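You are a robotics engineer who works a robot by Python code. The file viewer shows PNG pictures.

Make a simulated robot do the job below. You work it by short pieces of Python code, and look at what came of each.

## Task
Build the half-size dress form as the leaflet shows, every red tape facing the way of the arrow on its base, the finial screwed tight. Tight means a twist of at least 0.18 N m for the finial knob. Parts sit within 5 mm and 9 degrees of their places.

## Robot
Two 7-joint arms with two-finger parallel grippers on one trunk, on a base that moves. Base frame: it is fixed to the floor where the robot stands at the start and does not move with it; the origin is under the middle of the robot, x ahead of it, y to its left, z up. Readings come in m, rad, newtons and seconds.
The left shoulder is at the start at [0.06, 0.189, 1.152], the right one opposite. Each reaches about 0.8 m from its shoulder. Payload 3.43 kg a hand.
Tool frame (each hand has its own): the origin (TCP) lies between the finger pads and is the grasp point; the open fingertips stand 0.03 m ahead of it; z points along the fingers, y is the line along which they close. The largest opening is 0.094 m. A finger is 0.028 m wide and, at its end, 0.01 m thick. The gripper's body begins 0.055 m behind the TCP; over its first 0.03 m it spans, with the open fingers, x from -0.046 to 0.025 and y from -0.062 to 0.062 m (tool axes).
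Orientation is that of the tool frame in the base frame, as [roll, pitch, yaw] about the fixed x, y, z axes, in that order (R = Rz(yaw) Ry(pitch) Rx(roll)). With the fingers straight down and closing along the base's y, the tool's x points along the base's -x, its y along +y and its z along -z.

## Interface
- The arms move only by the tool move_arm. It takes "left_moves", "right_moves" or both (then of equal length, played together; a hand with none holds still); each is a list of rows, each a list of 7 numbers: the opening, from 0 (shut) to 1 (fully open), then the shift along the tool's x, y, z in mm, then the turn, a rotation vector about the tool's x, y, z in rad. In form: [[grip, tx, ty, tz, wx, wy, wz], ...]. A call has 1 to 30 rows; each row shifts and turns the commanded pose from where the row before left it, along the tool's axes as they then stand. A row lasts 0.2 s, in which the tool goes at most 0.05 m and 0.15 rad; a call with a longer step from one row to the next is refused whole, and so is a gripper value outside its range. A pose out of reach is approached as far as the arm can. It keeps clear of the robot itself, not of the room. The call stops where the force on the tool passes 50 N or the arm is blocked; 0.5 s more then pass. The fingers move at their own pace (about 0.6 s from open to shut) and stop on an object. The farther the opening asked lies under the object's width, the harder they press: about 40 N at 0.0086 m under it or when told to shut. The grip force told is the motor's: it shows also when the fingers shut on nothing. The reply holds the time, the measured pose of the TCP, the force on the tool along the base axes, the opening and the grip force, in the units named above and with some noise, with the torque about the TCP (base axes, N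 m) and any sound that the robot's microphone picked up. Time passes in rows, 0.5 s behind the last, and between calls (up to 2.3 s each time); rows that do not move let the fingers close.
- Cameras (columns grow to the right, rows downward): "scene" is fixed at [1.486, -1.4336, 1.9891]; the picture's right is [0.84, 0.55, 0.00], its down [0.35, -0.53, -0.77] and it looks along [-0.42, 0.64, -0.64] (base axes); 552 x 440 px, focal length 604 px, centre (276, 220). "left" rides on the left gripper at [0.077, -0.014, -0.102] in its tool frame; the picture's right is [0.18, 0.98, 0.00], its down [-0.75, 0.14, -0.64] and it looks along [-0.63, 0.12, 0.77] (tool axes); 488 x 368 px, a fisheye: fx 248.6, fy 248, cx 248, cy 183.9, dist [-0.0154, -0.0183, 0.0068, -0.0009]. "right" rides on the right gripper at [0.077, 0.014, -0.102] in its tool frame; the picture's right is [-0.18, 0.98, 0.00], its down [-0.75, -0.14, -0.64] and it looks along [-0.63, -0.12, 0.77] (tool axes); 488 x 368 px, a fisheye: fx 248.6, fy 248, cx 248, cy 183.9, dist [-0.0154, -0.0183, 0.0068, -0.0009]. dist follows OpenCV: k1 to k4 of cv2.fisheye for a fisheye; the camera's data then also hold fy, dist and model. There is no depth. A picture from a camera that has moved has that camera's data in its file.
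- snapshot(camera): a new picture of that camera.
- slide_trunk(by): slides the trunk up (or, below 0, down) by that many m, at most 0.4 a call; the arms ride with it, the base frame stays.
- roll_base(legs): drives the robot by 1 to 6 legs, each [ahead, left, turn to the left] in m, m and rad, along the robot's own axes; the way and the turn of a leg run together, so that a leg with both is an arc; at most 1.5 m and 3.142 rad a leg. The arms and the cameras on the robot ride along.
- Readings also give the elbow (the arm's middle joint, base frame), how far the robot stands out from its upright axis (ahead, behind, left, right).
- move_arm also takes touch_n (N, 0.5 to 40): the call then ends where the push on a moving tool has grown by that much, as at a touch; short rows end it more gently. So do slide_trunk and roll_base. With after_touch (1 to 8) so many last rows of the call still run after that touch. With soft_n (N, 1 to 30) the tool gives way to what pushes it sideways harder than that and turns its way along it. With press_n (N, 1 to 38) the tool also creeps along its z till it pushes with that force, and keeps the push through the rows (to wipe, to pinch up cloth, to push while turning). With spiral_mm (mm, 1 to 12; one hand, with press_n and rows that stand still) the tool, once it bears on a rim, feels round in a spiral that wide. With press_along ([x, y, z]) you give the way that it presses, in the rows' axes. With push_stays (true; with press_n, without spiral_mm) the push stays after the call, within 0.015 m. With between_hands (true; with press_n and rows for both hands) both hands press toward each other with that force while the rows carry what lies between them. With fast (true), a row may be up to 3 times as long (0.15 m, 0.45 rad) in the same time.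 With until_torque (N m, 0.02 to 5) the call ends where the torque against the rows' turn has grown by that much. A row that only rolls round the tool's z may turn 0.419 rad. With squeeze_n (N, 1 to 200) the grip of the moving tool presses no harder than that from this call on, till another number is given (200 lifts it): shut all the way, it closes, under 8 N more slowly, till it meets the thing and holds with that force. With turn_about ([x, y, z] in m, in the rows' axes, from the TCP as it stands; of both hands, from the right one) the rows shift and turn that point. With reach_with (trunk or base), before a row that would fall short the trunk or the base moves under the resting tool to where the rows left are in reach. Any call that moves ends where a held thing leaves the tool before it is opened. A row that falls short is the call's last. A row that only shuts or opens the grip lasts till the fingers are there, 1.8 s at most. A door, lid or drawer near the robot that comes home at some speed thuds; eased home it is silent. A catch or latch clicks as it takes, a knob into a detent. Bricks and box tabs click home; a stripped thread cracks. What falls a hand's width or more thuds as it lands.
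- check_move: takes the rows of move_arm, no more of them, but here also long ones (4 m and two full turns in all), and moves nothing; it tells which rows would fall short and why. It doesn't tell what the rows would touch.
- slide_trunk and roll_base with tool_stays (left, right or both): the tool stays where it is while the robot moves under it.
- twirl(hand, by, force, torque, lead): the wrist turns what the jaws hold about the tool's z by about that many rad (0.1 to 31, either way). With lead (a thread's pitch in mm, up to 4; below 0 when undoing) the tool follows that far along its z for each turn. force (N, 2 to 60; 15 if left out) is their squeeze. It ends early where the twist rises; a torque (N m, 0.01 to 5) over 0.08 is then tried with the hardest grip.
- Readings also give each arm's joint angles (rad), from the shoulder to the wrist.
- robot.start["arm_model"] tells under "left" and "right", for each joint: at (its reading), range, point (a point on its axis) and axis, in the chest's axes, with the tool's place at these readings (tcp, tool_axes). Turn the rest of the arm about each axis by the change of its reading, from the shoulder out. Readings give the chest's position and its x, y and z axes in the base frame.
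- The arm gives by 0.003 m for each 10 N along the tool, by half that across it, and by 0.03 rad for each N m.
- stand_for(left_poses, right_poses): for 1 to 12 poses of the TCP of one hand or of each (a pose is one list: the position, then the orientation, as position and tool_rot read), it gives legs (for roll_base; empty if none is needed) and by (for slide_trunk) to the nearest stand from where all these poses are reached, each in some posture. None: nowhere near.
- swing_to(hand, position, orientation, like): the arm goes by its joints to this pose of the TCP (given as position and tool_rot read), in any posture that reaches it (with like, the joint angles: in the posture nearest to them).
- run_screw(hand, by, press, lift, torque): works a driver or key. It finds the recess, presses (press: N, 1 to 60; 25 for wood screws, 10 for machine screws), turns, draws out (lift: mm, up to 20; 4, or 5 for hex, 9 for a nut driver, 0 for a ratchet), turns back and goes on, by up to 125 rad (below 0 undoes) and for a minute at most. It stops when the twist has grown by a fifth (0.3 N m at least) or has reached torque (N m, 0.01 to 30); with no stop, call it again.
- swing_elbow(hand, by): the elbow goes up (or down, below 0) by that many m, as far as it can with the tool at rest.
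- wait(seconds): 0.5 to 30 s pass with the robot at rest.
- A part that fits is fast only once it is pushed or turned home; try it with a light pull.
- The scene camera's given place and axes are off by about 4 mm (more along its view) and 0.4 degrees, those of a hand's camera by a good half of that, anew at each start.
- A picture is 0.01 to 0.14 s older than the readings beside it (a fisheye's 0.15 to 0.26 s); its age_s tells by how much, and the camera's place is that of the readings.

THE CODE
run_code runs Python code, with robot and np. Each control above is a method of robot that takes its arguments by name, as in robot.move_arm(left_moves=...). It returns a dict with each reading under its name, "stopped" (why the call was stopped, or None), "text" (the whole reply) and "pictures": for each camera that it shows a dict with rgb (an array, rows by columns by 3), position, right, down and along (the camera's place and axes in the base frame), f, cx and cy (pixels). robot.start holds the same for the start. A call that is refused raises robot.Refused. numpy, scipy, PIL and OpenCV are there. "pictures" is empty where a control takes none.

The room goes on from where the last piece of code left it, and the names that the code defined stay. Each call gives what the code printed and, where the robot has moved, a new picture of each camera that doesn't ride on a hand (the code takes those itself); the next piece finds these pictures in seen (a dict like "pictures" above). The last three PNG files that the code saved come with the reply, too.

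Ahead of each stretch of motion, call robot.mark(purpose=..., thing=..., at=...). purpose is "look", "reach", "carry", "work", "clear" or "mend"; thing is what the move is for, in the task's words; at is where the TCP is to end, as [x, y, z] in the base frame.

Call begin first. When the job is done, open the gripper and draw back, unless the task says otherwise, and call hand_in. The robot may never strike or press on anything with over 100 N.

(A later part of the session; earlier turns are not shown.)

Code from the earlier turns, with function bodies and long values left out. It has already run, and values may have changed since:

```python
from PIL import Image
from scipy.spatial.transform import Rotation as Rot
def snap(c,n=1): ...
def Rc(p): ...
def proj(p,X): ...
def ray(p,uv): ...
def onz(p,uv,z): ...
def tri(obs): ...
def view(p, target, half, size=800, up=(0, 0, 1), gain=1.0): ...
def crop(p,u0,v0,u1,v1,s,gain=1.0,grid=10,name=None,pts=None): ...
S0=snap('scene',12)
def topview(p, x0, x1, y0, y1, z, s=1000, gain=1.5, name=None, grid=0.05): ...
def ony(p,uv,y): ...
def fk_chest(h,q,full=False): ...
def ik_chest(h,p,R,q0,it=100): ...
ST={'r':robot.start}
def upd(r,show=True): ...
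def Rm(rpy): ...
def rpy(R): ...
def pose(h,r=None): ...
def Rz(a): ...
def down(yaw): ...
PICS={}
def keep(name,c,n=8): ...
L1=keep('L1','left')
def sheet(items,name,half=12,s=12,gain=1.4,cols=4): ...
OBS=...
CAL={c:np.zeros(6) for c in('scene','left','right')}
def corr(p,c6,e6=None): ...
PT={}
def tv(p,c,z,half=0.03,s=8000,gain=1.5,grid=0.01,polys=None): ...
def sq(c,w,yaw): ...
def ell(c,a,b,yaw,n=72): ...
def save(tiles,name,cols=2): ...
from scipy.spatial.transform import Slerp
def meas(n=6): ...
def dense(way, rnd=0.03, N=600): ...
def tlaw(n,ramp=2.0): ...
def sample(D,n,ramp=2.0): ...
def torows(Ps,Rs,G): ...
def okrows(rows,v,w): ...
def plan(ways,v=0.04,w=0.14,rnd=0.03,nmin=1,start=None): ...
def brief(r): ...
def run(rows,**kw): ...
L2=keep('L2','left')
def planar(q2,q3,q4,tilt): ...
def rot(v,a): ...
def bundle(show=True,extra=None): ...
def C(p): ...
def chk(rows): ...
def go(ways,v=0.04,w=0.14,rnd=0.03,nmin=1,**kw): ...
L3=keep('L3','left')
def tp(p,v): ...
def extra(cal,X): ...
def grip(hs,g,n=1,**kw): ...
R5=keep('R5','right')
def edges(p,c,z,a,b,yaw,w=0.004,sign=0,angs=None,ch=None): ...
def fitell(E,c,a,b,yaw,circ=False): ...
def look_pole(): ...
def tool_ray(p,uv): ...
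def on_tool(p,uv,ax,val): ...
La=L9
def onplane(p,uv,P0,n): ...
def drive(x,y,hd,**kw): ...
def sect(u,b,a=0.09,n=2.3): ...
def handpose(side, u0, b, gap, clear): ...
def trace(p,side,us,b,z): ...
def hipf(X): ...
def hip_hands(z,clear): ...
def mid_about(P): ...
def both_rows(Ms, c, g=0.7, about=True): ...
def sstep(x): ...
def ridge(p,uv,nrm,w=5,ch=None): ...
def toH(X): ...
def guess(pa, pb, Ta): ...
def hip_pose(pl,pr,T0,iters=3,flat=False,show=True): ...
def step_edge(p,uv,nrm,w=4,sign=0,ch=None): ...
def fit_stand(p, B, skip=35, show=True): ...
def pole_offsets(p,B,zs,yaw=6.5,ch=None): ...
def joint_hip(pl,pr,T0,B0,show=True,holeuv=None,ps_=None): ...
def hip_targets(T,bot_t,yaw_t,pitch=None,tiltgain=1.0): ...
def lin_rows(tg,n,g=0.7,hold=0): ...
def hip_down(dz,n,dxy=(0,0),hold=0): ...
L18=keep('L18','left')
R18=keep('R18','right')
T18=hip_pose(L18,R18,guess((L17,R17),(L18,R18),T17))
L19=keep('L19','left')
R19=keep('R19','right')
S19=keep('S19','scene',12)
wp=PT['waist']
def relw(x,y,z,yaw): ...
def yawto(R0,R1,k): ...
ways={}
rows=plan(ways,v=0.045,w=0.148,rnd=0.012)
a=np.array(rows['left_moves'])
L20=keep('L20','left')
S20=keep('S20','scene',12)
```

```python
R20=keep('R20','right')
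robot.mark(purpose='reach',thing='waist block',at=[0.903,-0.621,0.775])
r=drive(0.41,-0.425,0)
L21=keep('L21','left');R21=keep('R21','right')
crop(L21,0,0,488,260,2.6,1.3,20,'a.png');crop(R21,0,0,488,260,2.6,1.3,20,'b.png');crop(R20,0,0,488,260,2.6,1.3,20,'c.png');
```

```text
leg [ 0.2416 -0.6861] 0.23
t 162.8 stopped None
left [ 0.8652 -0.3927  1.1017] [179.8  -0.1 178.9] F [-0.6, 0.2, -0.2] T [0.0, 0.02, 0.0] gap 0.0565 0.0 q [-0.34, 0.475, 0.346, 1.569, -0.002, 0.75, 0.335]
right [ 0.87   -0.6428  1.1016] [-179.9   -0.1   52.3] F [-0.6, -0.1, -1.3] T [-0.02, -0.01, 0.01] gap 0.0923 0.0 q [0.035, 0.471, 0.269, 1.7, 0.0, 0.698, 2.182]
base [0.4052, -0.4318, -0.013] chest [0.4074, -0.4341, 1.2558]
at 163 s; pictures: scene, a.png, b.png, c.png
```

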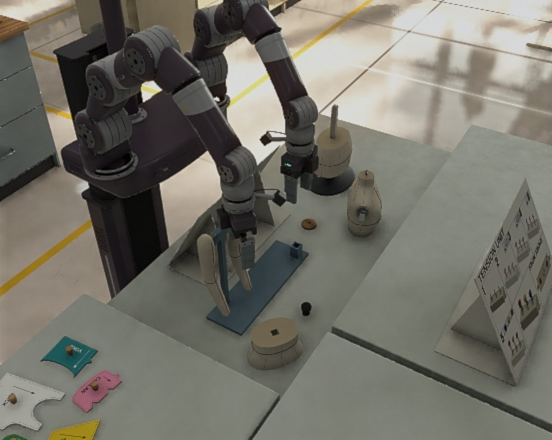

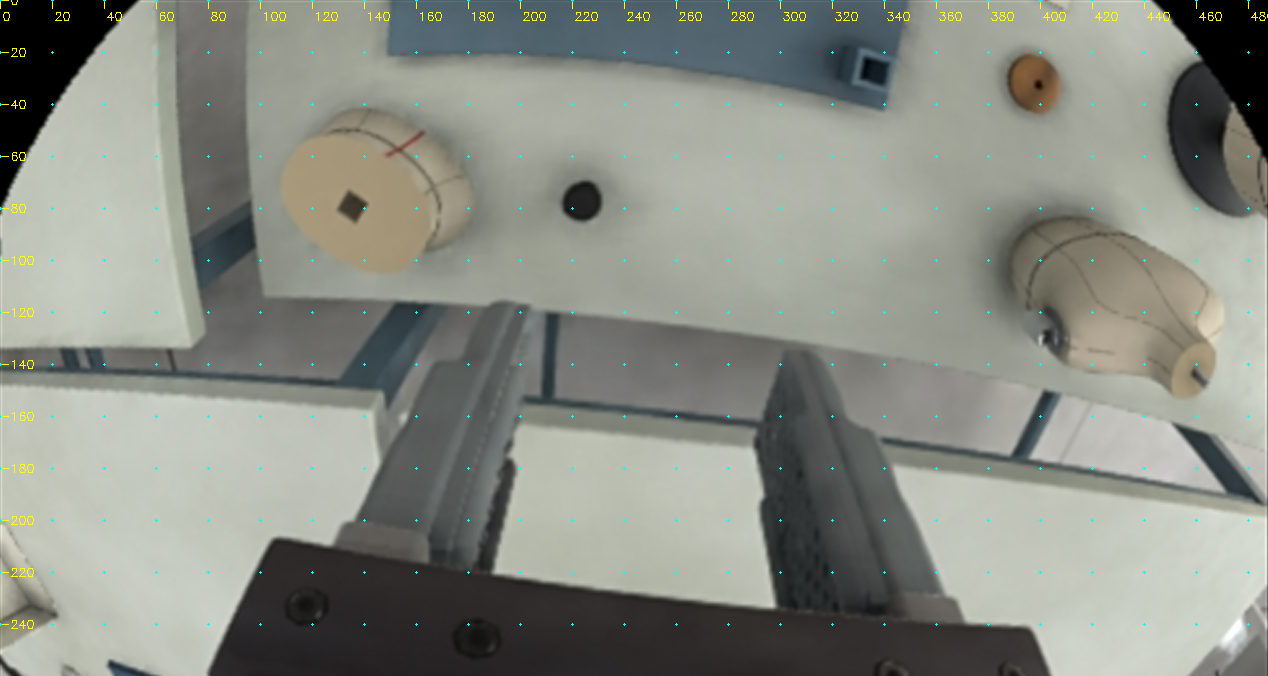

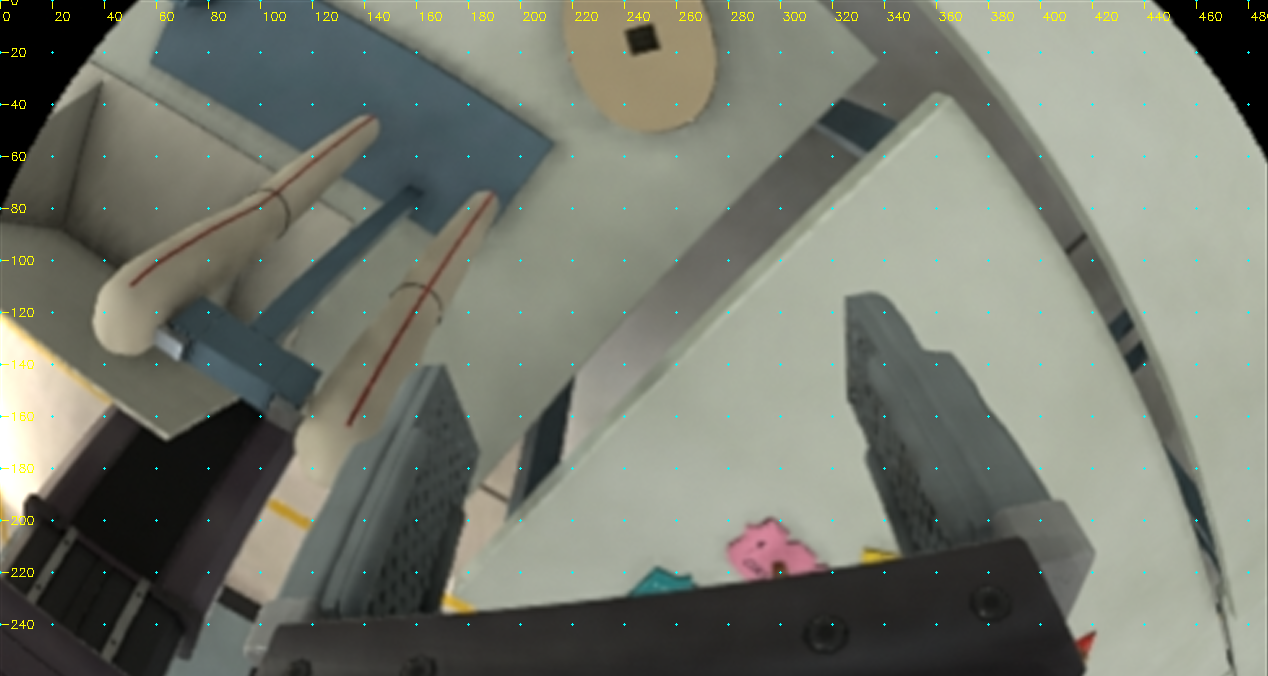

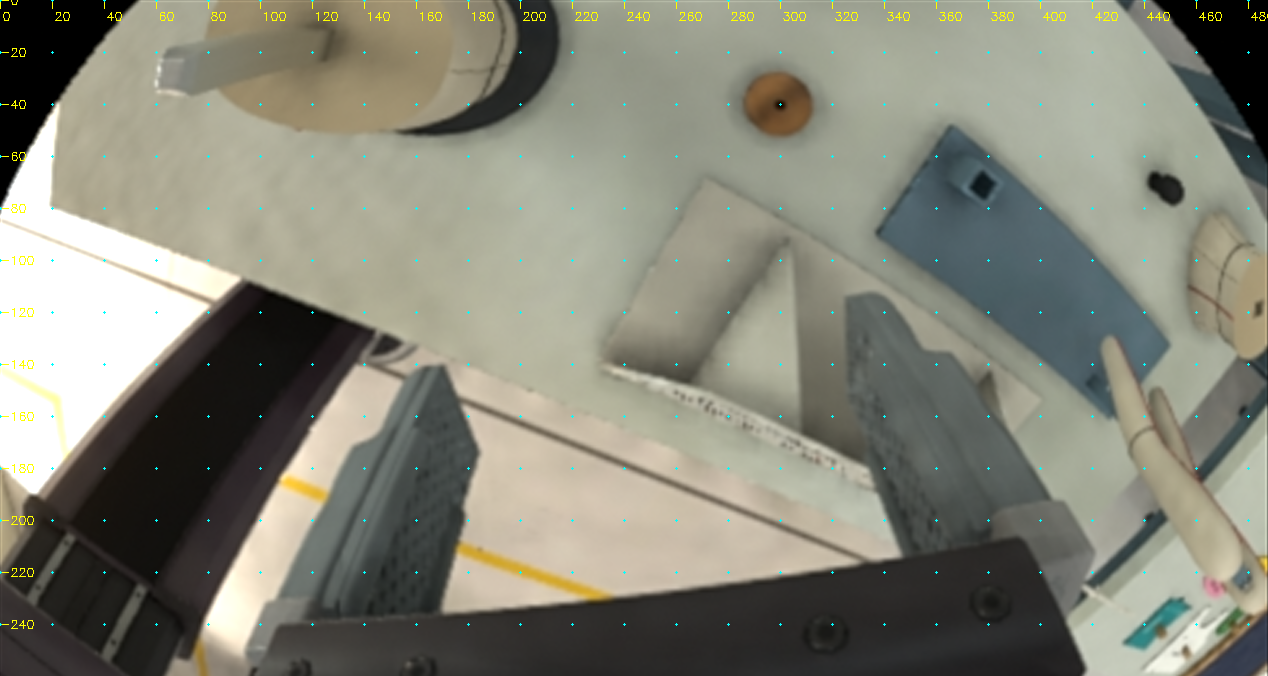

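```python
def blob(p,uv,r,dark=True):
    im=p['f32'].mean(2);u0,v0=int(round(uv[0])),int(round(uv[1]))
    U,V=np.meshgrid(np.arange(u0-r,u0+r+1),np.arange(max(0,v0-r),v0+r+1));a=im[V,U];m=np.hypot(U-uv[0],V-uv[1])<=r
    lo=np.percentile(a[m],5);hi=np.percentile(a[m],85);w=np.clip(((lo+hi)/2-a)/(0.4*(hi-lo))+0.5,0,1)*m
    return (round(float((U*w).sum()/w.sum()),2),round(float((V*w).sum()/w.sum()),2))
OBS['waist']['L21']=blob(L21,(135.7,79.3),10);OBS['waist']['R21']=blob(R21,(247,15),12)
OBS['finial']['L21']=blob(L21,(224,77.2),13)+(0.5,)
OBS['cap']['L21']=blob(L21,(399.3,32.7),4);OBS['cap']['R20']=blob(R20,(300,40),5)
OBS['rack2']['L21']=(148.8,21.3,0.6);OBS['rack3']['L21']=(340.5,41.8,0.6);OBS['rack2']['R21']=(212.5,55.5,0.7)
bundle(False,extra=extra);print({k:PT[k] for k in('waist','finial','cap')},CAL,[PICS[k]['e'] for k in('L21','R21')])
wp=PT['waist']
for p in (L21,R21):
    E=edges(p,wp,wp[2],.064,.046,53,0.005,0,ch=(0.7,0,-1),angs=range(0,360,5) if p is L21 else range(70,290,5));print('waist top',fitell(E,wp,.064,.046,53))
save([tv(p,wp,wp[2],0.075,4000,1.3,0.02,polys=[sq(wp,.019,53),ell(wp,.064,.046,53)]) for p in (L21,R21)],'a.png')
fp_=PT['finial']
save([view(p,(fp_[0],fp_[1],0.725),0.03,400,gain=2) for p in (La,L3,S0,R20,L2,L1)],'b.png',3)
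```

```text
{'waist': array([ 0.9239, -0.5921,  0.7812]), 'finial': array([ 0.9225, -0.4312,  0.7303]), 'cap': array([ 0.7299, -0.093 ,  0.7139])} {'scene': array([ 0.0005,  0.0006, -0.0064,  0.0048, -0.0017,  0.0005]), 'left': array([-0.0013, -0.0001, -0.0002,  0.0013, -0.0018,  0.0002]), 'right': array([-0.0022, -0.0006, -0.0008, -0.003 ,  0.0017,  0.0005])} [array([ 0.    ,  0.0001,  0.0001, -0.0015,  0.0003, -0.0002]), array([-0.0001,  0.0002,  0.0001, -0.0015, -0.0004, -0.0002])]
waist top (array([ 0.9231, -0.5911,  0.0655,  0.0451, 57.3303]), np.float64(0.6661337305126354), 72)
waist top (array([ 0.9211, -0.5945,  0.062 ,  0.0458, 59.8818]), np.float64(0.20614061762394603), 44)
at 163 s; pictures: a.png, b.png
```

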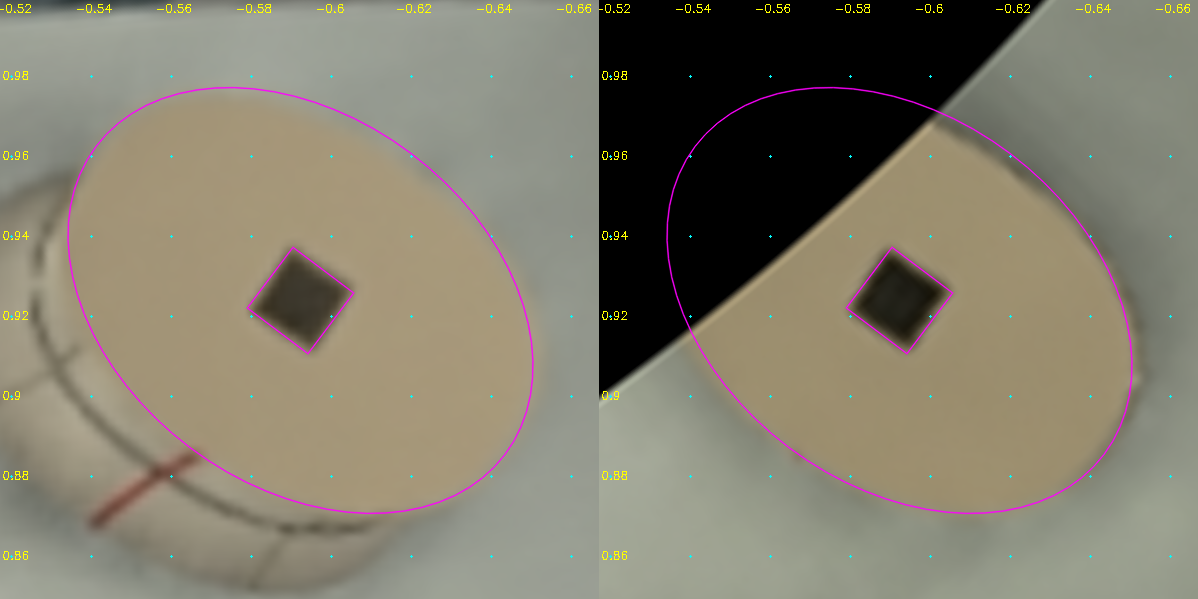

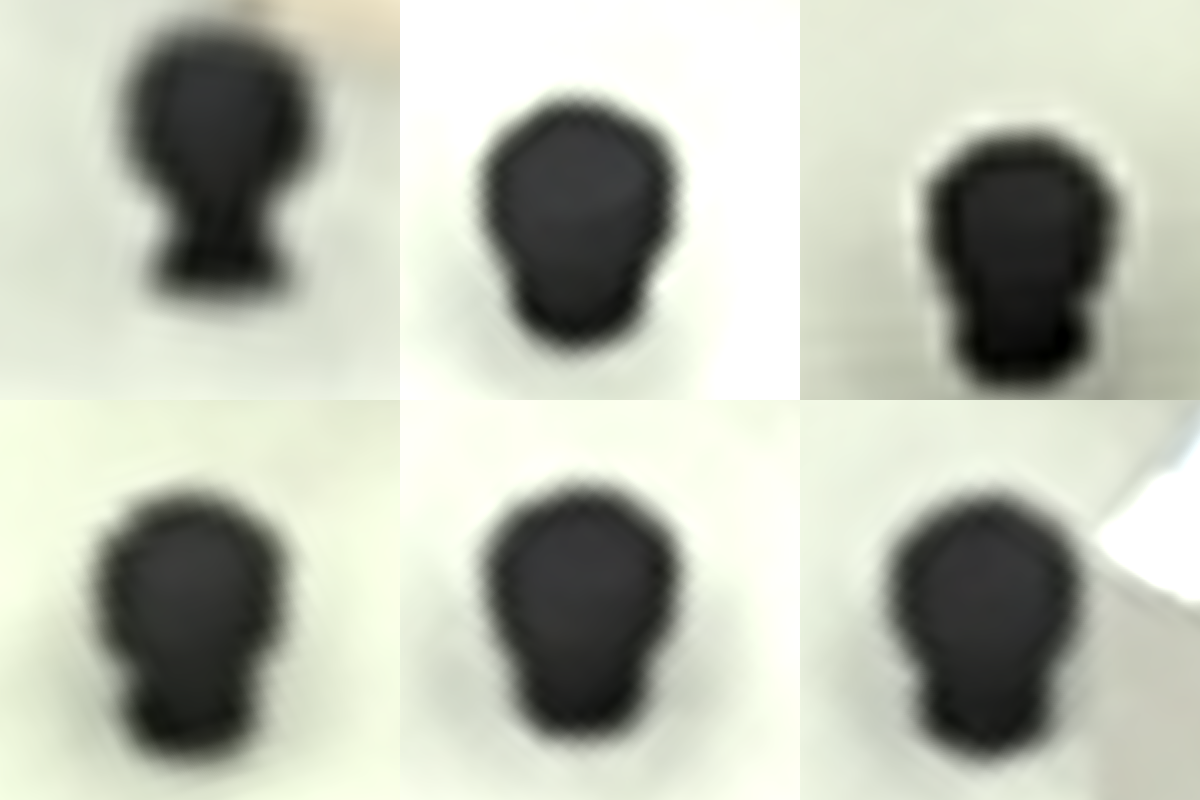

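```python
WY=54.5
def wpt(u,v,z): return np.r_[wp[:2]+Rz(WY)[:2,:2]@[u,v],z]
ways={'right':[(wpt(-0.034,0.0015,0.93),down(WY-180),1.0),(wpt(-0.034,0.0015,0.826),down(WY-180),1.0)],
      'left':[(np.r_[fp_[:2],0.90],down(0),0.6),(np.r_[fp_[:2],0.795],down(0),0.6)]}
rows=plan(ways,v=0.045,rnd=0.04)
for i,x in enumerate(rows['right_moves']): x[0]=0.9 if i<2 else 1.0
if chk(rows): r=run(rows)
L22=keep('L22','left');R22=keep('R22','right')
crop(L22,190,70,310,170,9,2.2,10,'a.png');crop(R22,110,0,390,220,4,1.3,20,'b.png');
```

```text
rows 9 every row is in reach
t 165.5 stopped None
left [ 0.9232 -0.4305  0.7967] [-179.8    0.2  179.9] F [0.0, 0.0, 0.7] T [-0.01, 0.02, -0.01] gap 0.0565 0.1 q [-0.374, 1.496, 0.257, 0.791, 0.002, 0.593, 0.382]
right [ 0.9022 -0.6205  0.8281] [179.7   0.   54.3] F [-0.1, -0.7, 0.2] T [0.0, 0.0, 0.01] gap 0.0936 0.1 q [-0.021, 1.227, 0.361, 1.18, -0.01, 0.365, 2.213]
>> left joints allow a turn about the tool's z of: [3.316, -2.618]
>> right joints allow a turn about the tool's z of: [0.698, -5.061]
base [0.4052, -0.4317, -0.013] chest [0.4064, -0.4346, 1.257]
at 166 s; pictures: scene, a.png, b.png
```

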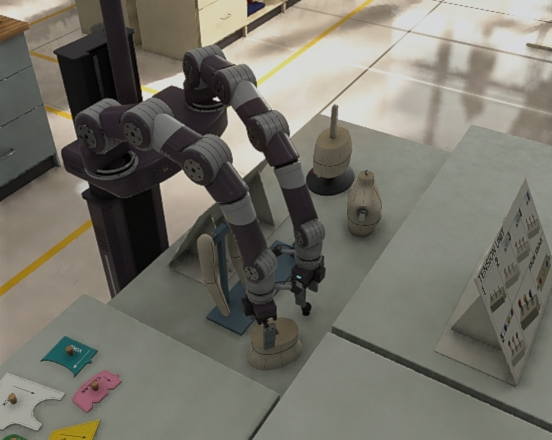

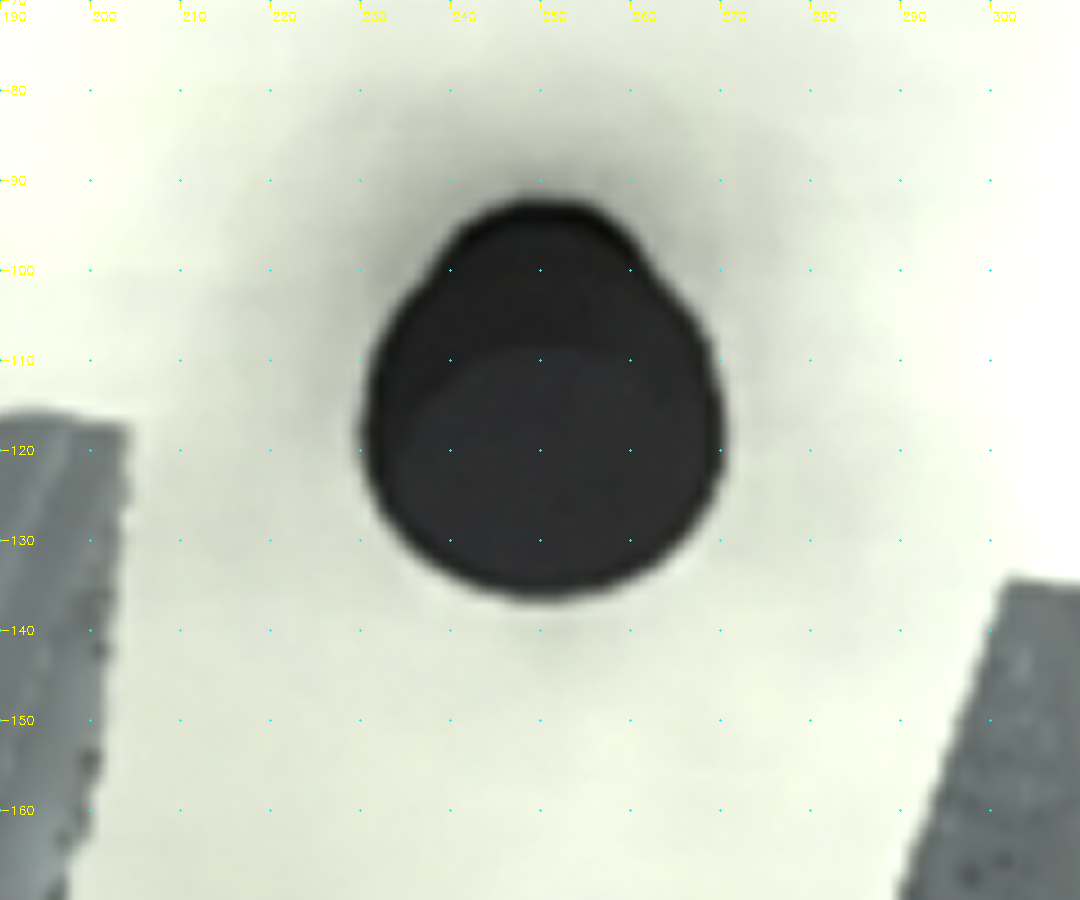

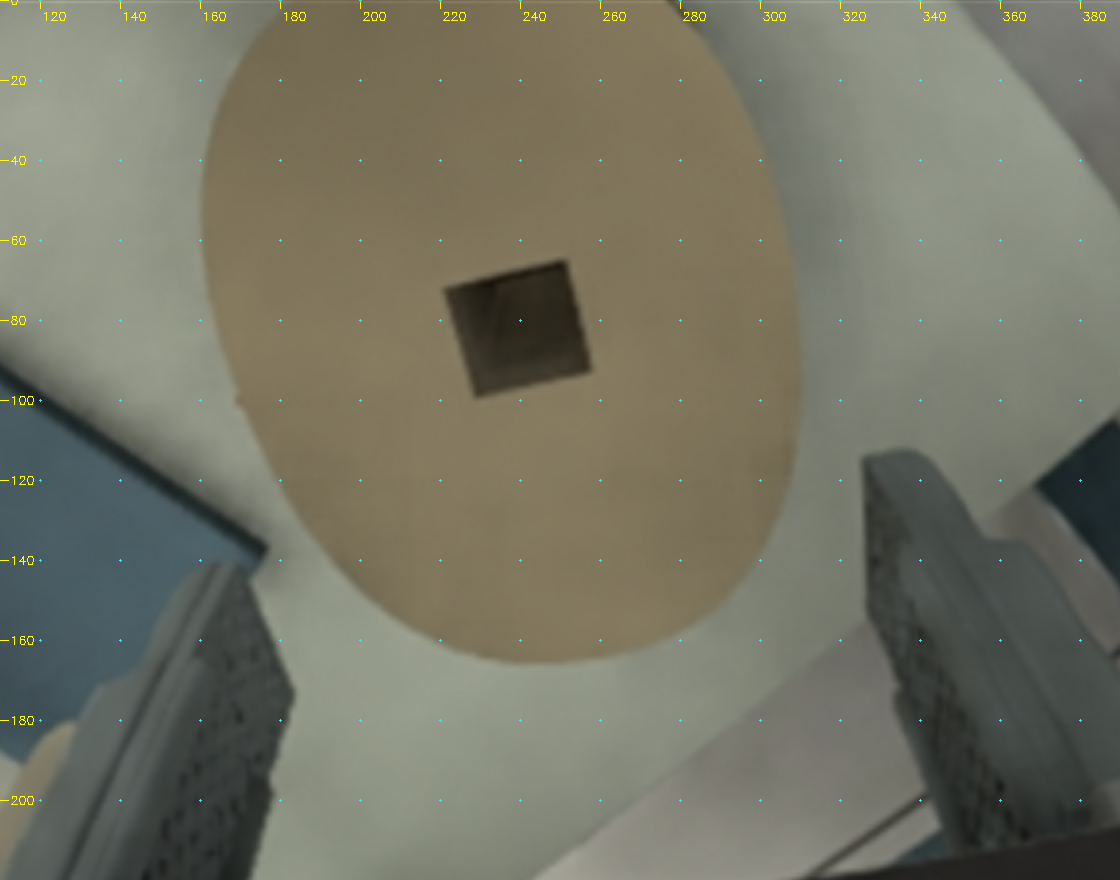

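```python
def quad(p,c4,w=3,sign=0,ch=None,rng=(0.2,0.8)):
    # refine 4 corners from the edges between them
    c4=np.array(c4,float);L=[]
    for i in range(4):
        a,b=c4[i],c4[(i+1)%4];t=(b-a)/np.linalg.norm(b-a);n=np.array([-t[1],t[0]])
        if n@(a-c4.mean(0))<0: n=-n
        q=[]
        for k in np.linspace(*rng,9):
            o,_=step_edge(p,a+(b-a)*k,n,w,sign,ch)
            if o is not None: q.append(a+(b-a)*k+o*n)
        q=np.array(q);m=q.mean(0);d=np.linalg.svd(q-m)[2][0];L.append((m,d))
    out=[]
    for i in range(4):
        (m1,d1),(m2,d2)=L[i-1],L[i];s=np.linalg.solve(np.c_[d1,-d2],m2-m1);out.append(m1+s[0]*d1)
    return np.array(out)
def sqinfo(X):
    X=np.array(X);e=[X[(i+1)%4]-X[i] for i in range(4)]
    return X.mean(0),np.round([np.linalg.norm(v) for v in e],4),np.round([np.degrees(np.arctan2(v[1],v[0]))%90 for v in e],1)
WQ=quad(R22,[(220.5,72),(251.5,65),(258,93),(228.7,99.5)],sign=1);print(WQ)
X=[onz(C(R22),q,wp[2]) for q in WQ];print(sqinfo(X))
OBS['waist']['R22']=tuple(proj(C(R22),np.mean(X,0)))
E=edges(L22,fp_,0.744,.0125,.0125,0,0.003,1,angs=range(-70,71,10));print(fitell(E,fp_,.0125,.0125,0,True))
OBS['finial']['L22']=(250.2,117.5,1.0)
bundle(False,extra=extra);wp=PT['waist'];print(wp,PT['finial'])
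X=[onz(C(R22),q,wp[2]) for q in WQ];print(sqinfo(X))
E=edges(R22,wp,wp[2],.065,.045,WY,0.005,0,ch=(0.7,0,-1),angs=range(60,300,5))
pr,Rr=pose('right');Et=(E-pr)@Rr;print(Et[:,:2].round(4).T)
for z in (0.741,0.745,0.749):
    save([tv(p,fp_,z,0.025,8000,2.5,0.01,polys=[ell(fp_,.0125,.0125,0)]) for p in (L22,L21,L3)],f'{"abc"[int(round((z-.741)/.004))]}.png',3)
```

```text
[[220.6504  72.0779]
 [251.2573  64.6701]
 [258.2881  92.869 ]
 [228.6822  99.3219]]
(array([ 0.9249, -0.5913,  0.7812]), array([0.0189, 0.019 , 0.019 , 0.0188]), array([57.3, 57.3, 56.7, 56.9]))
(array([ 0.92  , -0.432 ,  0.0121,  0.0125,  0.1218]), np.float64(0.14205123217346866), 14)
[ 0.9242 -0.5919  0.7806] [ 0.9227 -0.4311  0.7296]
(array([ 0.9242, -0.5919,  0.7806]), array([0.019 , 0.0191, 0.0191, 0.0189]), array([57.3, 57.3, 56.7, 56.9]))
[[ 0.0696  0.0643  0.0588  0.0532  0.0474  0.0416  0.0359  0.0301  0.0244  0.0188  0.0132  0.0077  0.0026 -0.0023 -0.007  -0.0113 -0.0152 -0.0185 -0.0218
  -0.0238 -0.0257 -0.0268 -0.0275 -0.028  -0.0279 -0.0281 -0.0276 -0.027  -0.0256 -0.0239 -0.0216 -0.0184 -0.0148 -0.0108 -0.0064 -0.0016  0.0034  0.0086
   0.0139  0.0194  0.025   0.0306  0.0361  0.0417  0.0472  0.0526  0.058   0.0633]
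 [-0.0413 -0.0428 -0.0442 -0.0452 -0.0455 -0.0457 -0.0462 -0.0454 -0.0448 -0.044  -0.043  -0.0418 -0.0398 -0.0377 -0.0354 -0.0325 -0.0295 -0.0259 -0.0226
  -0.0185 -0.0146 -0.0105 -0.0066 -0.0027  0.0011  0.005   0.0088  0.0129  0.0168  0.0208  0.0247  0.0282  0.0314  0.0343  0.0367  0.0388  0.0407  0.042
   0.0432  0.0438  0.044   0.0441  0.0442  0.0441  0.0436  0.0426  0.0417  0.0405]]
at 166 s; pictures: a.png, b.png, c.png
```

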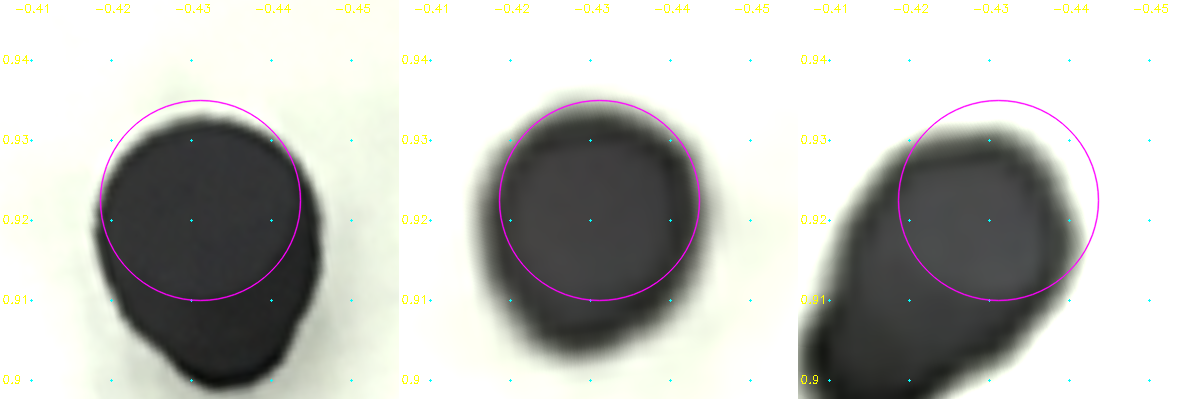

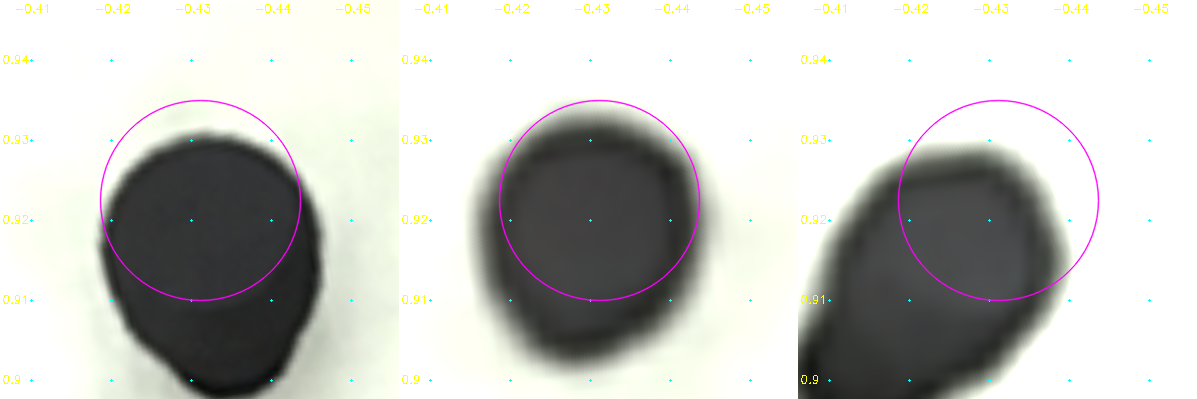

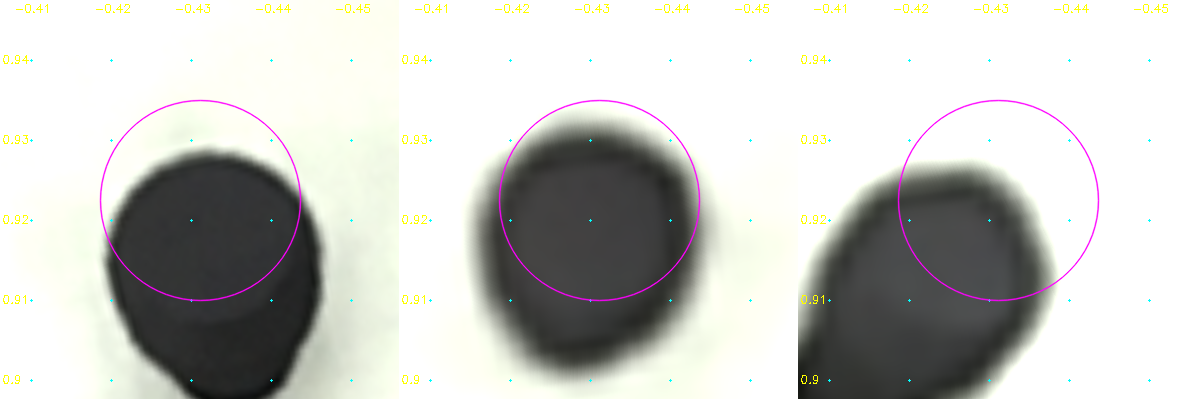

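```python
WY=57.0;fp_=np.array([0.9225,-0.4313,0.73])
ways={'right':[(wpt(-0.036,0.0014,0.815),down(WY-180),1.0),(wpt(-0.036,0.0014,0.7745),down(WY-180),1.0)],
      'left':[(np.r_[fp_[:2],0.785],down(0),0.6),(np.r_[fp_[:2],0.745],down(0),0.6)]}
r=go(ways,v=0.012,rnd=0.004,touch_n=4)
L23=keep('L23','left');R23=keep('R23','right')
crop(L23,170,80,330,200,6,2.0,10,'a.png');crop(R23,110,0,390,260,3.5,1.3,20,'b.png');
```

```text
rows 7 every row is in reach
t 168.3 stopped None
left [ 0.9227 -0.432   0.7426] [180.    0.1 179.9] F [0.3, 0.2, 0.3] T [-0.03, -0.01, -0.01] gap 0.0565 0.0 q [-0.377, 1.78, 0.126, 0.562, 0.0, 0.67, 0.386]
right [ 0.9051 -0.6206  0.7727] [-180.     0.    57.1] F [0.1, -0.5, 0.3] T [0.02, -0.04, 0.02] gap 0.0936 0.2 q [-0.019, 1.429, 0.318, 1.011, -0.005, 0.382, 2.157]
>> left joints allow a turn about the tool's z of: [3.316, -2.618]
>> right joints allow a turn about the tool's z of: [0.873, -5.061]
base [0.4052, -0.4317, -0.013] chest [0.4065, -0.4347, 1.257]
at 168 s; pictures: scene, a.png, b.png
```

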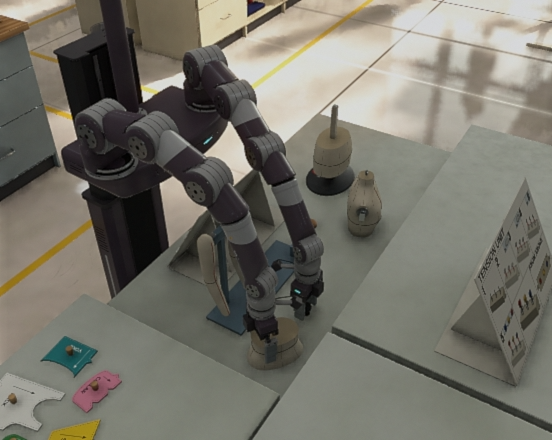

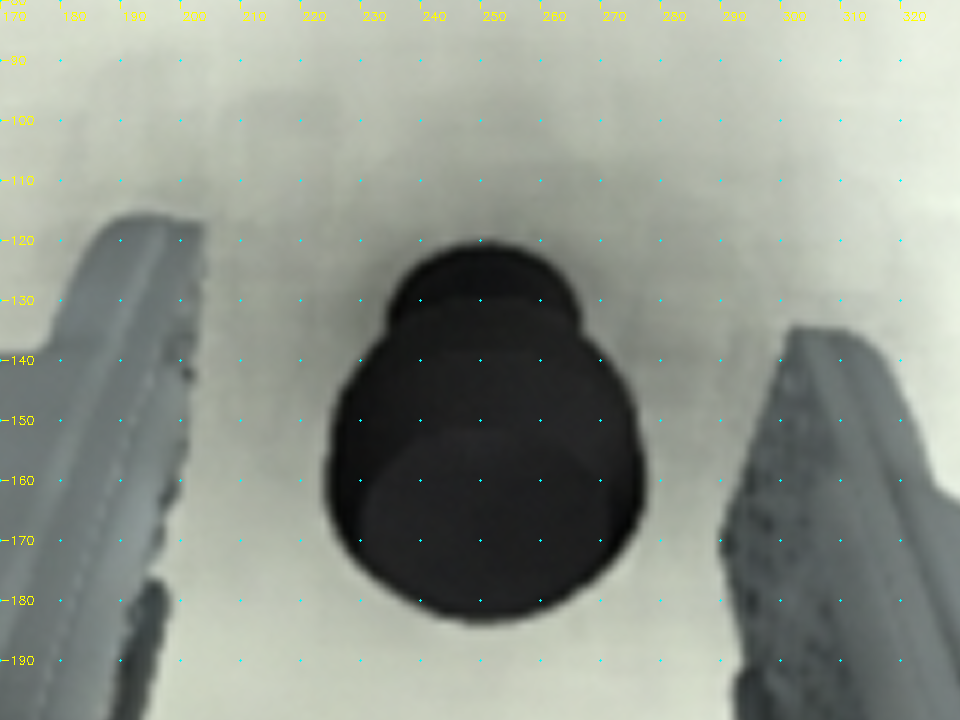

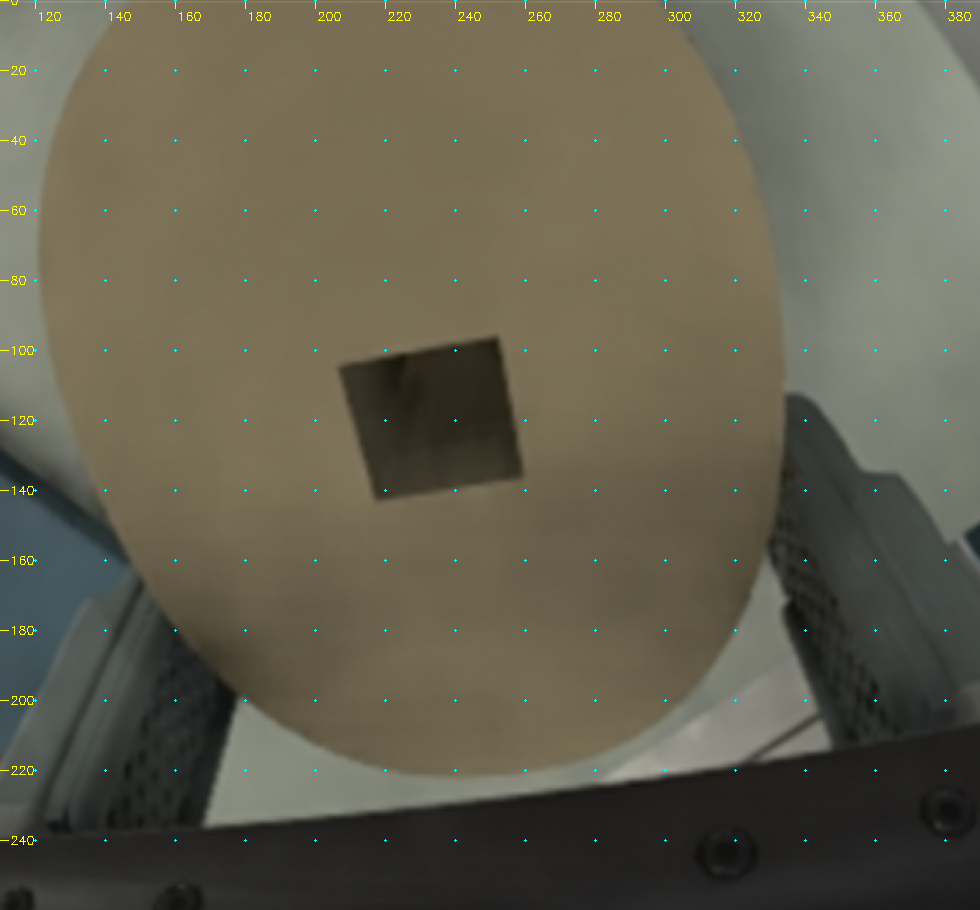

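```python
print(tri([(C(L22),(250.3,136.8)),(C(L23),(250.8,184))]),tri([(C(L22),(250.3,108.3)),(C(L23),(250.8,151.5))]))
print(tri([(C(L22),(250.3,92)),(C(L23),(250.8,120.2))]))
for z in(0.002,0.004,0.006): print(z,on_tool(L23,(250.8,184),2,z),on_tool(L23,(250.8,151.5),2,z))
WQ0=quad(R23,[(206.5,104.5),(252.5,96),(259.5,136.3),(217.3,143)],sign=1)
X=[onz(C(R23),q,wp[2]) for q in WQ0];print(sqinfo(X))
```

```text
(array([ 0.9327, -0.4294,  0.7408]), [array([ 0.1, -0.1]), array([-0.1,  0.1])]) (array([ 0.9086, -0.434 ,  0.7456]), [array([ 0. , -0.1]), array([-0.1,  0.1])])
(array([ 0.9103, -0.4335,  0.7064]), [array([ 0.1, -0.1]), array([-0.2,  0.1])])
0.002 [-0.0101  0.0027  0.002 ] [ 0.011  -0.0014  0.002 ]
0.004 [-0.0117  0.003   0.004 ] [ 0.0097 -0.0011  0.004 ]
0.006 [-0.0134  0.0033  0.006 ] [ 0.0085 -0.0009  0.006 ]
(array([ 0.9221, -0.5912,  0.7806]), array([0.019 , 0.019 , 0.0189, 0.019 ]), array([56.9, 56.6, 57.1, 56.9]))
at 168 s; pictures: none, as the robot has not moved
```

```python
r=grip(['left','right'],0.0,1,squeeze_n=25)
L24=keep('L24','left');R24=keep('R24','right')
WQ1=quad(R24,WQ0,w=6,sign=1);print(WQ1-WQ0)
save([crop(L24,150,60,350,250,3,2.0,20),crop(R24,150,60,350,250,3,1.3,20)],'a.png')
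```

```text
t 169.7 stopped None
left [ 0.923  -0.4324  0.7427] [ 179.9   -0.3 -179.9] F [-0.3, 1.2, 0.7] T [0.03, 0.0, 0.04] gap 0.0287 22.7 q [-0.377, 1.792, 0.113, 0.55, -0.002, 0.688, 0.394]
right [ 0.9049 -0.6201  0.7728] [-179.9    0.1   57.1] F [-0.8, 0.0, 0.5] T [0.04, 0.02, 0.08] gap 0.0879 20.8 q [-0.019, 1.431, 0.316, 1.009, 0.0, 0.387, 2.152]
>> left joints allow a turn about the tool's z of: [3.316, -2.618]
>> right joints allow a turn about the tool's z of: [0.873, -5.061]
base [0.4052, -0.4317, -0.013] chest [0.4064, -0.4346, 1.257]
[[ 4.658  -2.2339]
 [ 4.7281 -2.7914]
 [ 4.7834 -2.1012]
 [ 4.4811 -1.9601]]
at 170 s; pictures: scene, a.png
```

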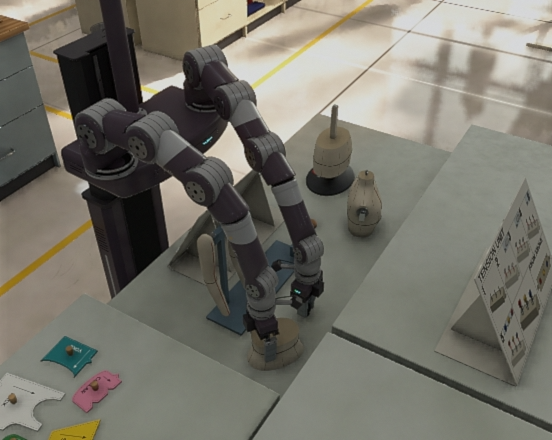

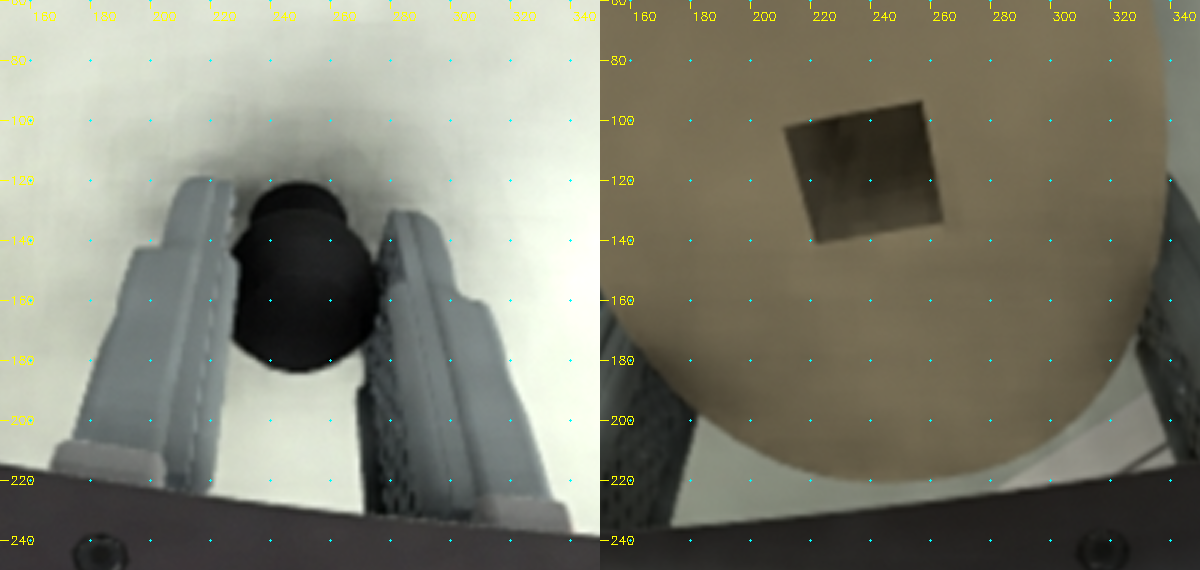

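```python
def tilted(yaw,tilt): return down(yaw)@Rot.from_euler('y',-tilt,degrees=True).as_matrix()
print(tilted(0,25)[:,2])
def fakecam(h,p,R):
    ref=L24 if h=='left' else R24;pp,Rr=pose(h,ref['state']);q={k:v for k,v in ref.items() if k not in('f32','rgb','e')}
    q['position']=p+R@Rr.T@(ref['position']-pp);q['right'],q['down'],q['along']=(R@Rr.T@Rc(ref)).T;return q
pts_=np.array([[.66,.175,z] for z in(0.88,0.95,1.005,1.03,1.1,1.16)])
for yaw in(-60,-75,-90):
  for tl in(25,35):
    print(yaw,tl,proj(fakecam('left',np.array([0.75,0.37,1.09]),tilted(yaw,tl)),pts_).round(0).tolist())
```

```text
[ 0.4226  0.     -0.9063]
-60 25 [[128.0, 70.0], [109.0, 104.0], [94.0, 137.0], [86.0, 155.0], [68.0, 211.0], [56.0, 264.0]]
-60 35 [[129.0, 43.0], [110.0, 80.0], [95.0, 116.0], [89.0, 135.0], [73.0, 193.0], [64.0, 246.0]]
-75 25 [[154.0, 90.0], [140.0, 125.0], [128.0, 158.0], [122.0, 175.0], [108.0, 227.0], [99.0, 276.0]]
-75 35 [[157.0, 62.0], [142.0, 98.0], [131.0, 133.0], [126.0, 151.0], [114.0, 205.0], [106.0, 253.0]]
-90 25 [[183.0, 106.0], [173.0, 140.0], [164.0, 173.0], [160.0, 189.0], [150.0, 240.0], [143.0, 286.0]]
-90 35 [[187.0, 76.0], [177.0, 112.0], [168.0, 146.0], [164.0, 163.0], [155.0, 214.0], [148.0, 260.0]]
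at 170 s; pictures: none, as the robot has not moved
```

```python
robot.mark(purpose='carry',thing='waist block',at=[0.664,0.14,0.945])
pl,Rl=pose('left');pr,Rr=pose('right')
hd=np.degrees(ST['r']['robot x, y, heading'][2])
tl_=(relw(0.38,0.37,1.10,0)[0],tilted(-75+hd,30));tr_=relw(0.294,0.139,1.10,-83.7)
ways={'left':[(pl+[0,0,0.12],Rl,0),(pl+[-0.03,0.03,0.33],yawto(Rl,tl_[1],0.3),0),(*tl_,0)],
      'right':[(pr+[0,0,0.12],Rr,0),(pr+[-0.03,0.03,0.33],yawto(Rr,tr_[1],0.4),0),(*tr_,0)]}
rows=plan(ways,v=0.042,w=0.14,rnd=0.04)
if chk(rows): r=run(rows)
R25=keep('R25','right');L25=keep('L25','left')
WQ2=quad(R25,WQ1,w=5,sign=1);print(WQ2-WQ1)
save([crop(L25,150,60,350,250,3,2.0,20),crop(R25,150,60,350,250,3,1.3,20)],'a.png')
```

```text
rows 19 every row is in reach
t 174.8 stopped None
left [ 0.7868 -0.0652  1.1003] [179.7  30.1 104.5] F [1.1, 0.2, 0.8] T [0.02, 0.01, 0.03] gap 0.0287 22.7 q [0.771, 0.531, 0.284, 1.71, 0.564, 0.965, -2.485]
right [ 0.7009 -0.2986  1.1003] [-179.9   -0.2   95.3] F [0.1, 0.0, -1.3] T [-0.02, -0.01, 0.02] gap 0.0879 21.3 q [-0.948, 0.41, 0.382, 1.651, 0.005, 0.695, 2.409]
>> left joints allow a turn about the tool's z of: [0.524, -5.411]
>> right joints allow a turn about the tool's z of: [0.524, -5.411]
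base [0.4052, -0.4317, -0.013] chest [0.4045, -0.4317, 1.2591]
[[ 0.0657 -0.0127]
 [ 0.0249  0.1989]
 [ 0.1246 -0.1222]
 [-0.0391 -0.1399]]
at 175 s; pictures: scene, a.png
```

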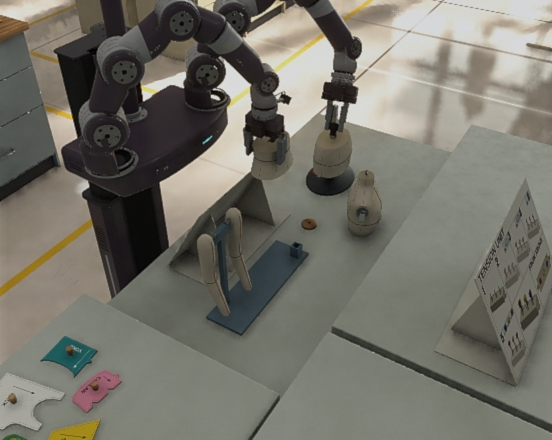

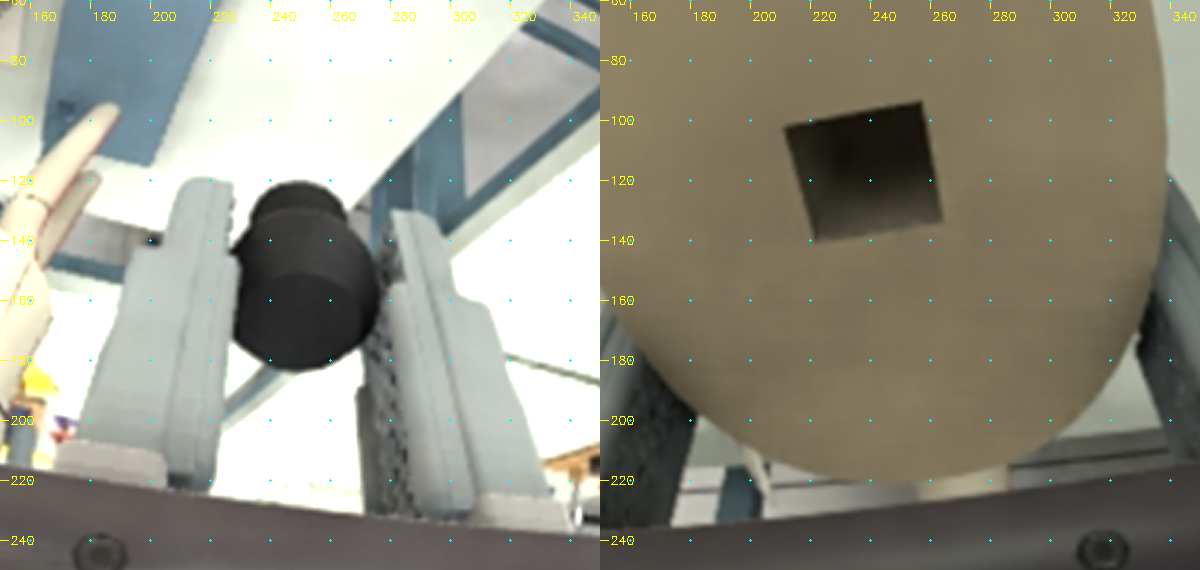

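```python
r=drive(0.37,0.0,0)
R26=keep('R26','right');L26=keep('L26','left');S26=keep('S26','scene',12)
crop(L26,40,0,300,260,4,1.3,20,'a.png');crop(R26,0,0,488,260,2.4,1.3,20,'b.png');crop(S26,285,30,385,200,6,1.4,10,'c.png');
```

```text
leg [-0.0408  0.4312] 0.0
t 177.8 stopped None
left [0.7538 0.3635 1.1008] [179.8  29.9 104.2] F [-0.8, -0.7, -0.3] T [0.02, -0.01, -0.01] gap 0.0287 23.4 q [0.77, 0.555, 0.234, 1.744, 0.567, 0.958, -2.489]
right [0.6665 0.1304 1.1004] [-179.7   -0.2   95.2] F [0.2, 0.7, -1.6] T [-0.04, 0.03, -0.01] gap 0.0879 21.1 q [-0.946, 0.408, 0.384, 1.653, 0.005, 0.693, 2.407]
base [0.3666, 0.0003, -0.016] chest [0.3714, -0.0013, 1.2578]
at 178 s; pictures: scene, a.png, b.png, c.png
```

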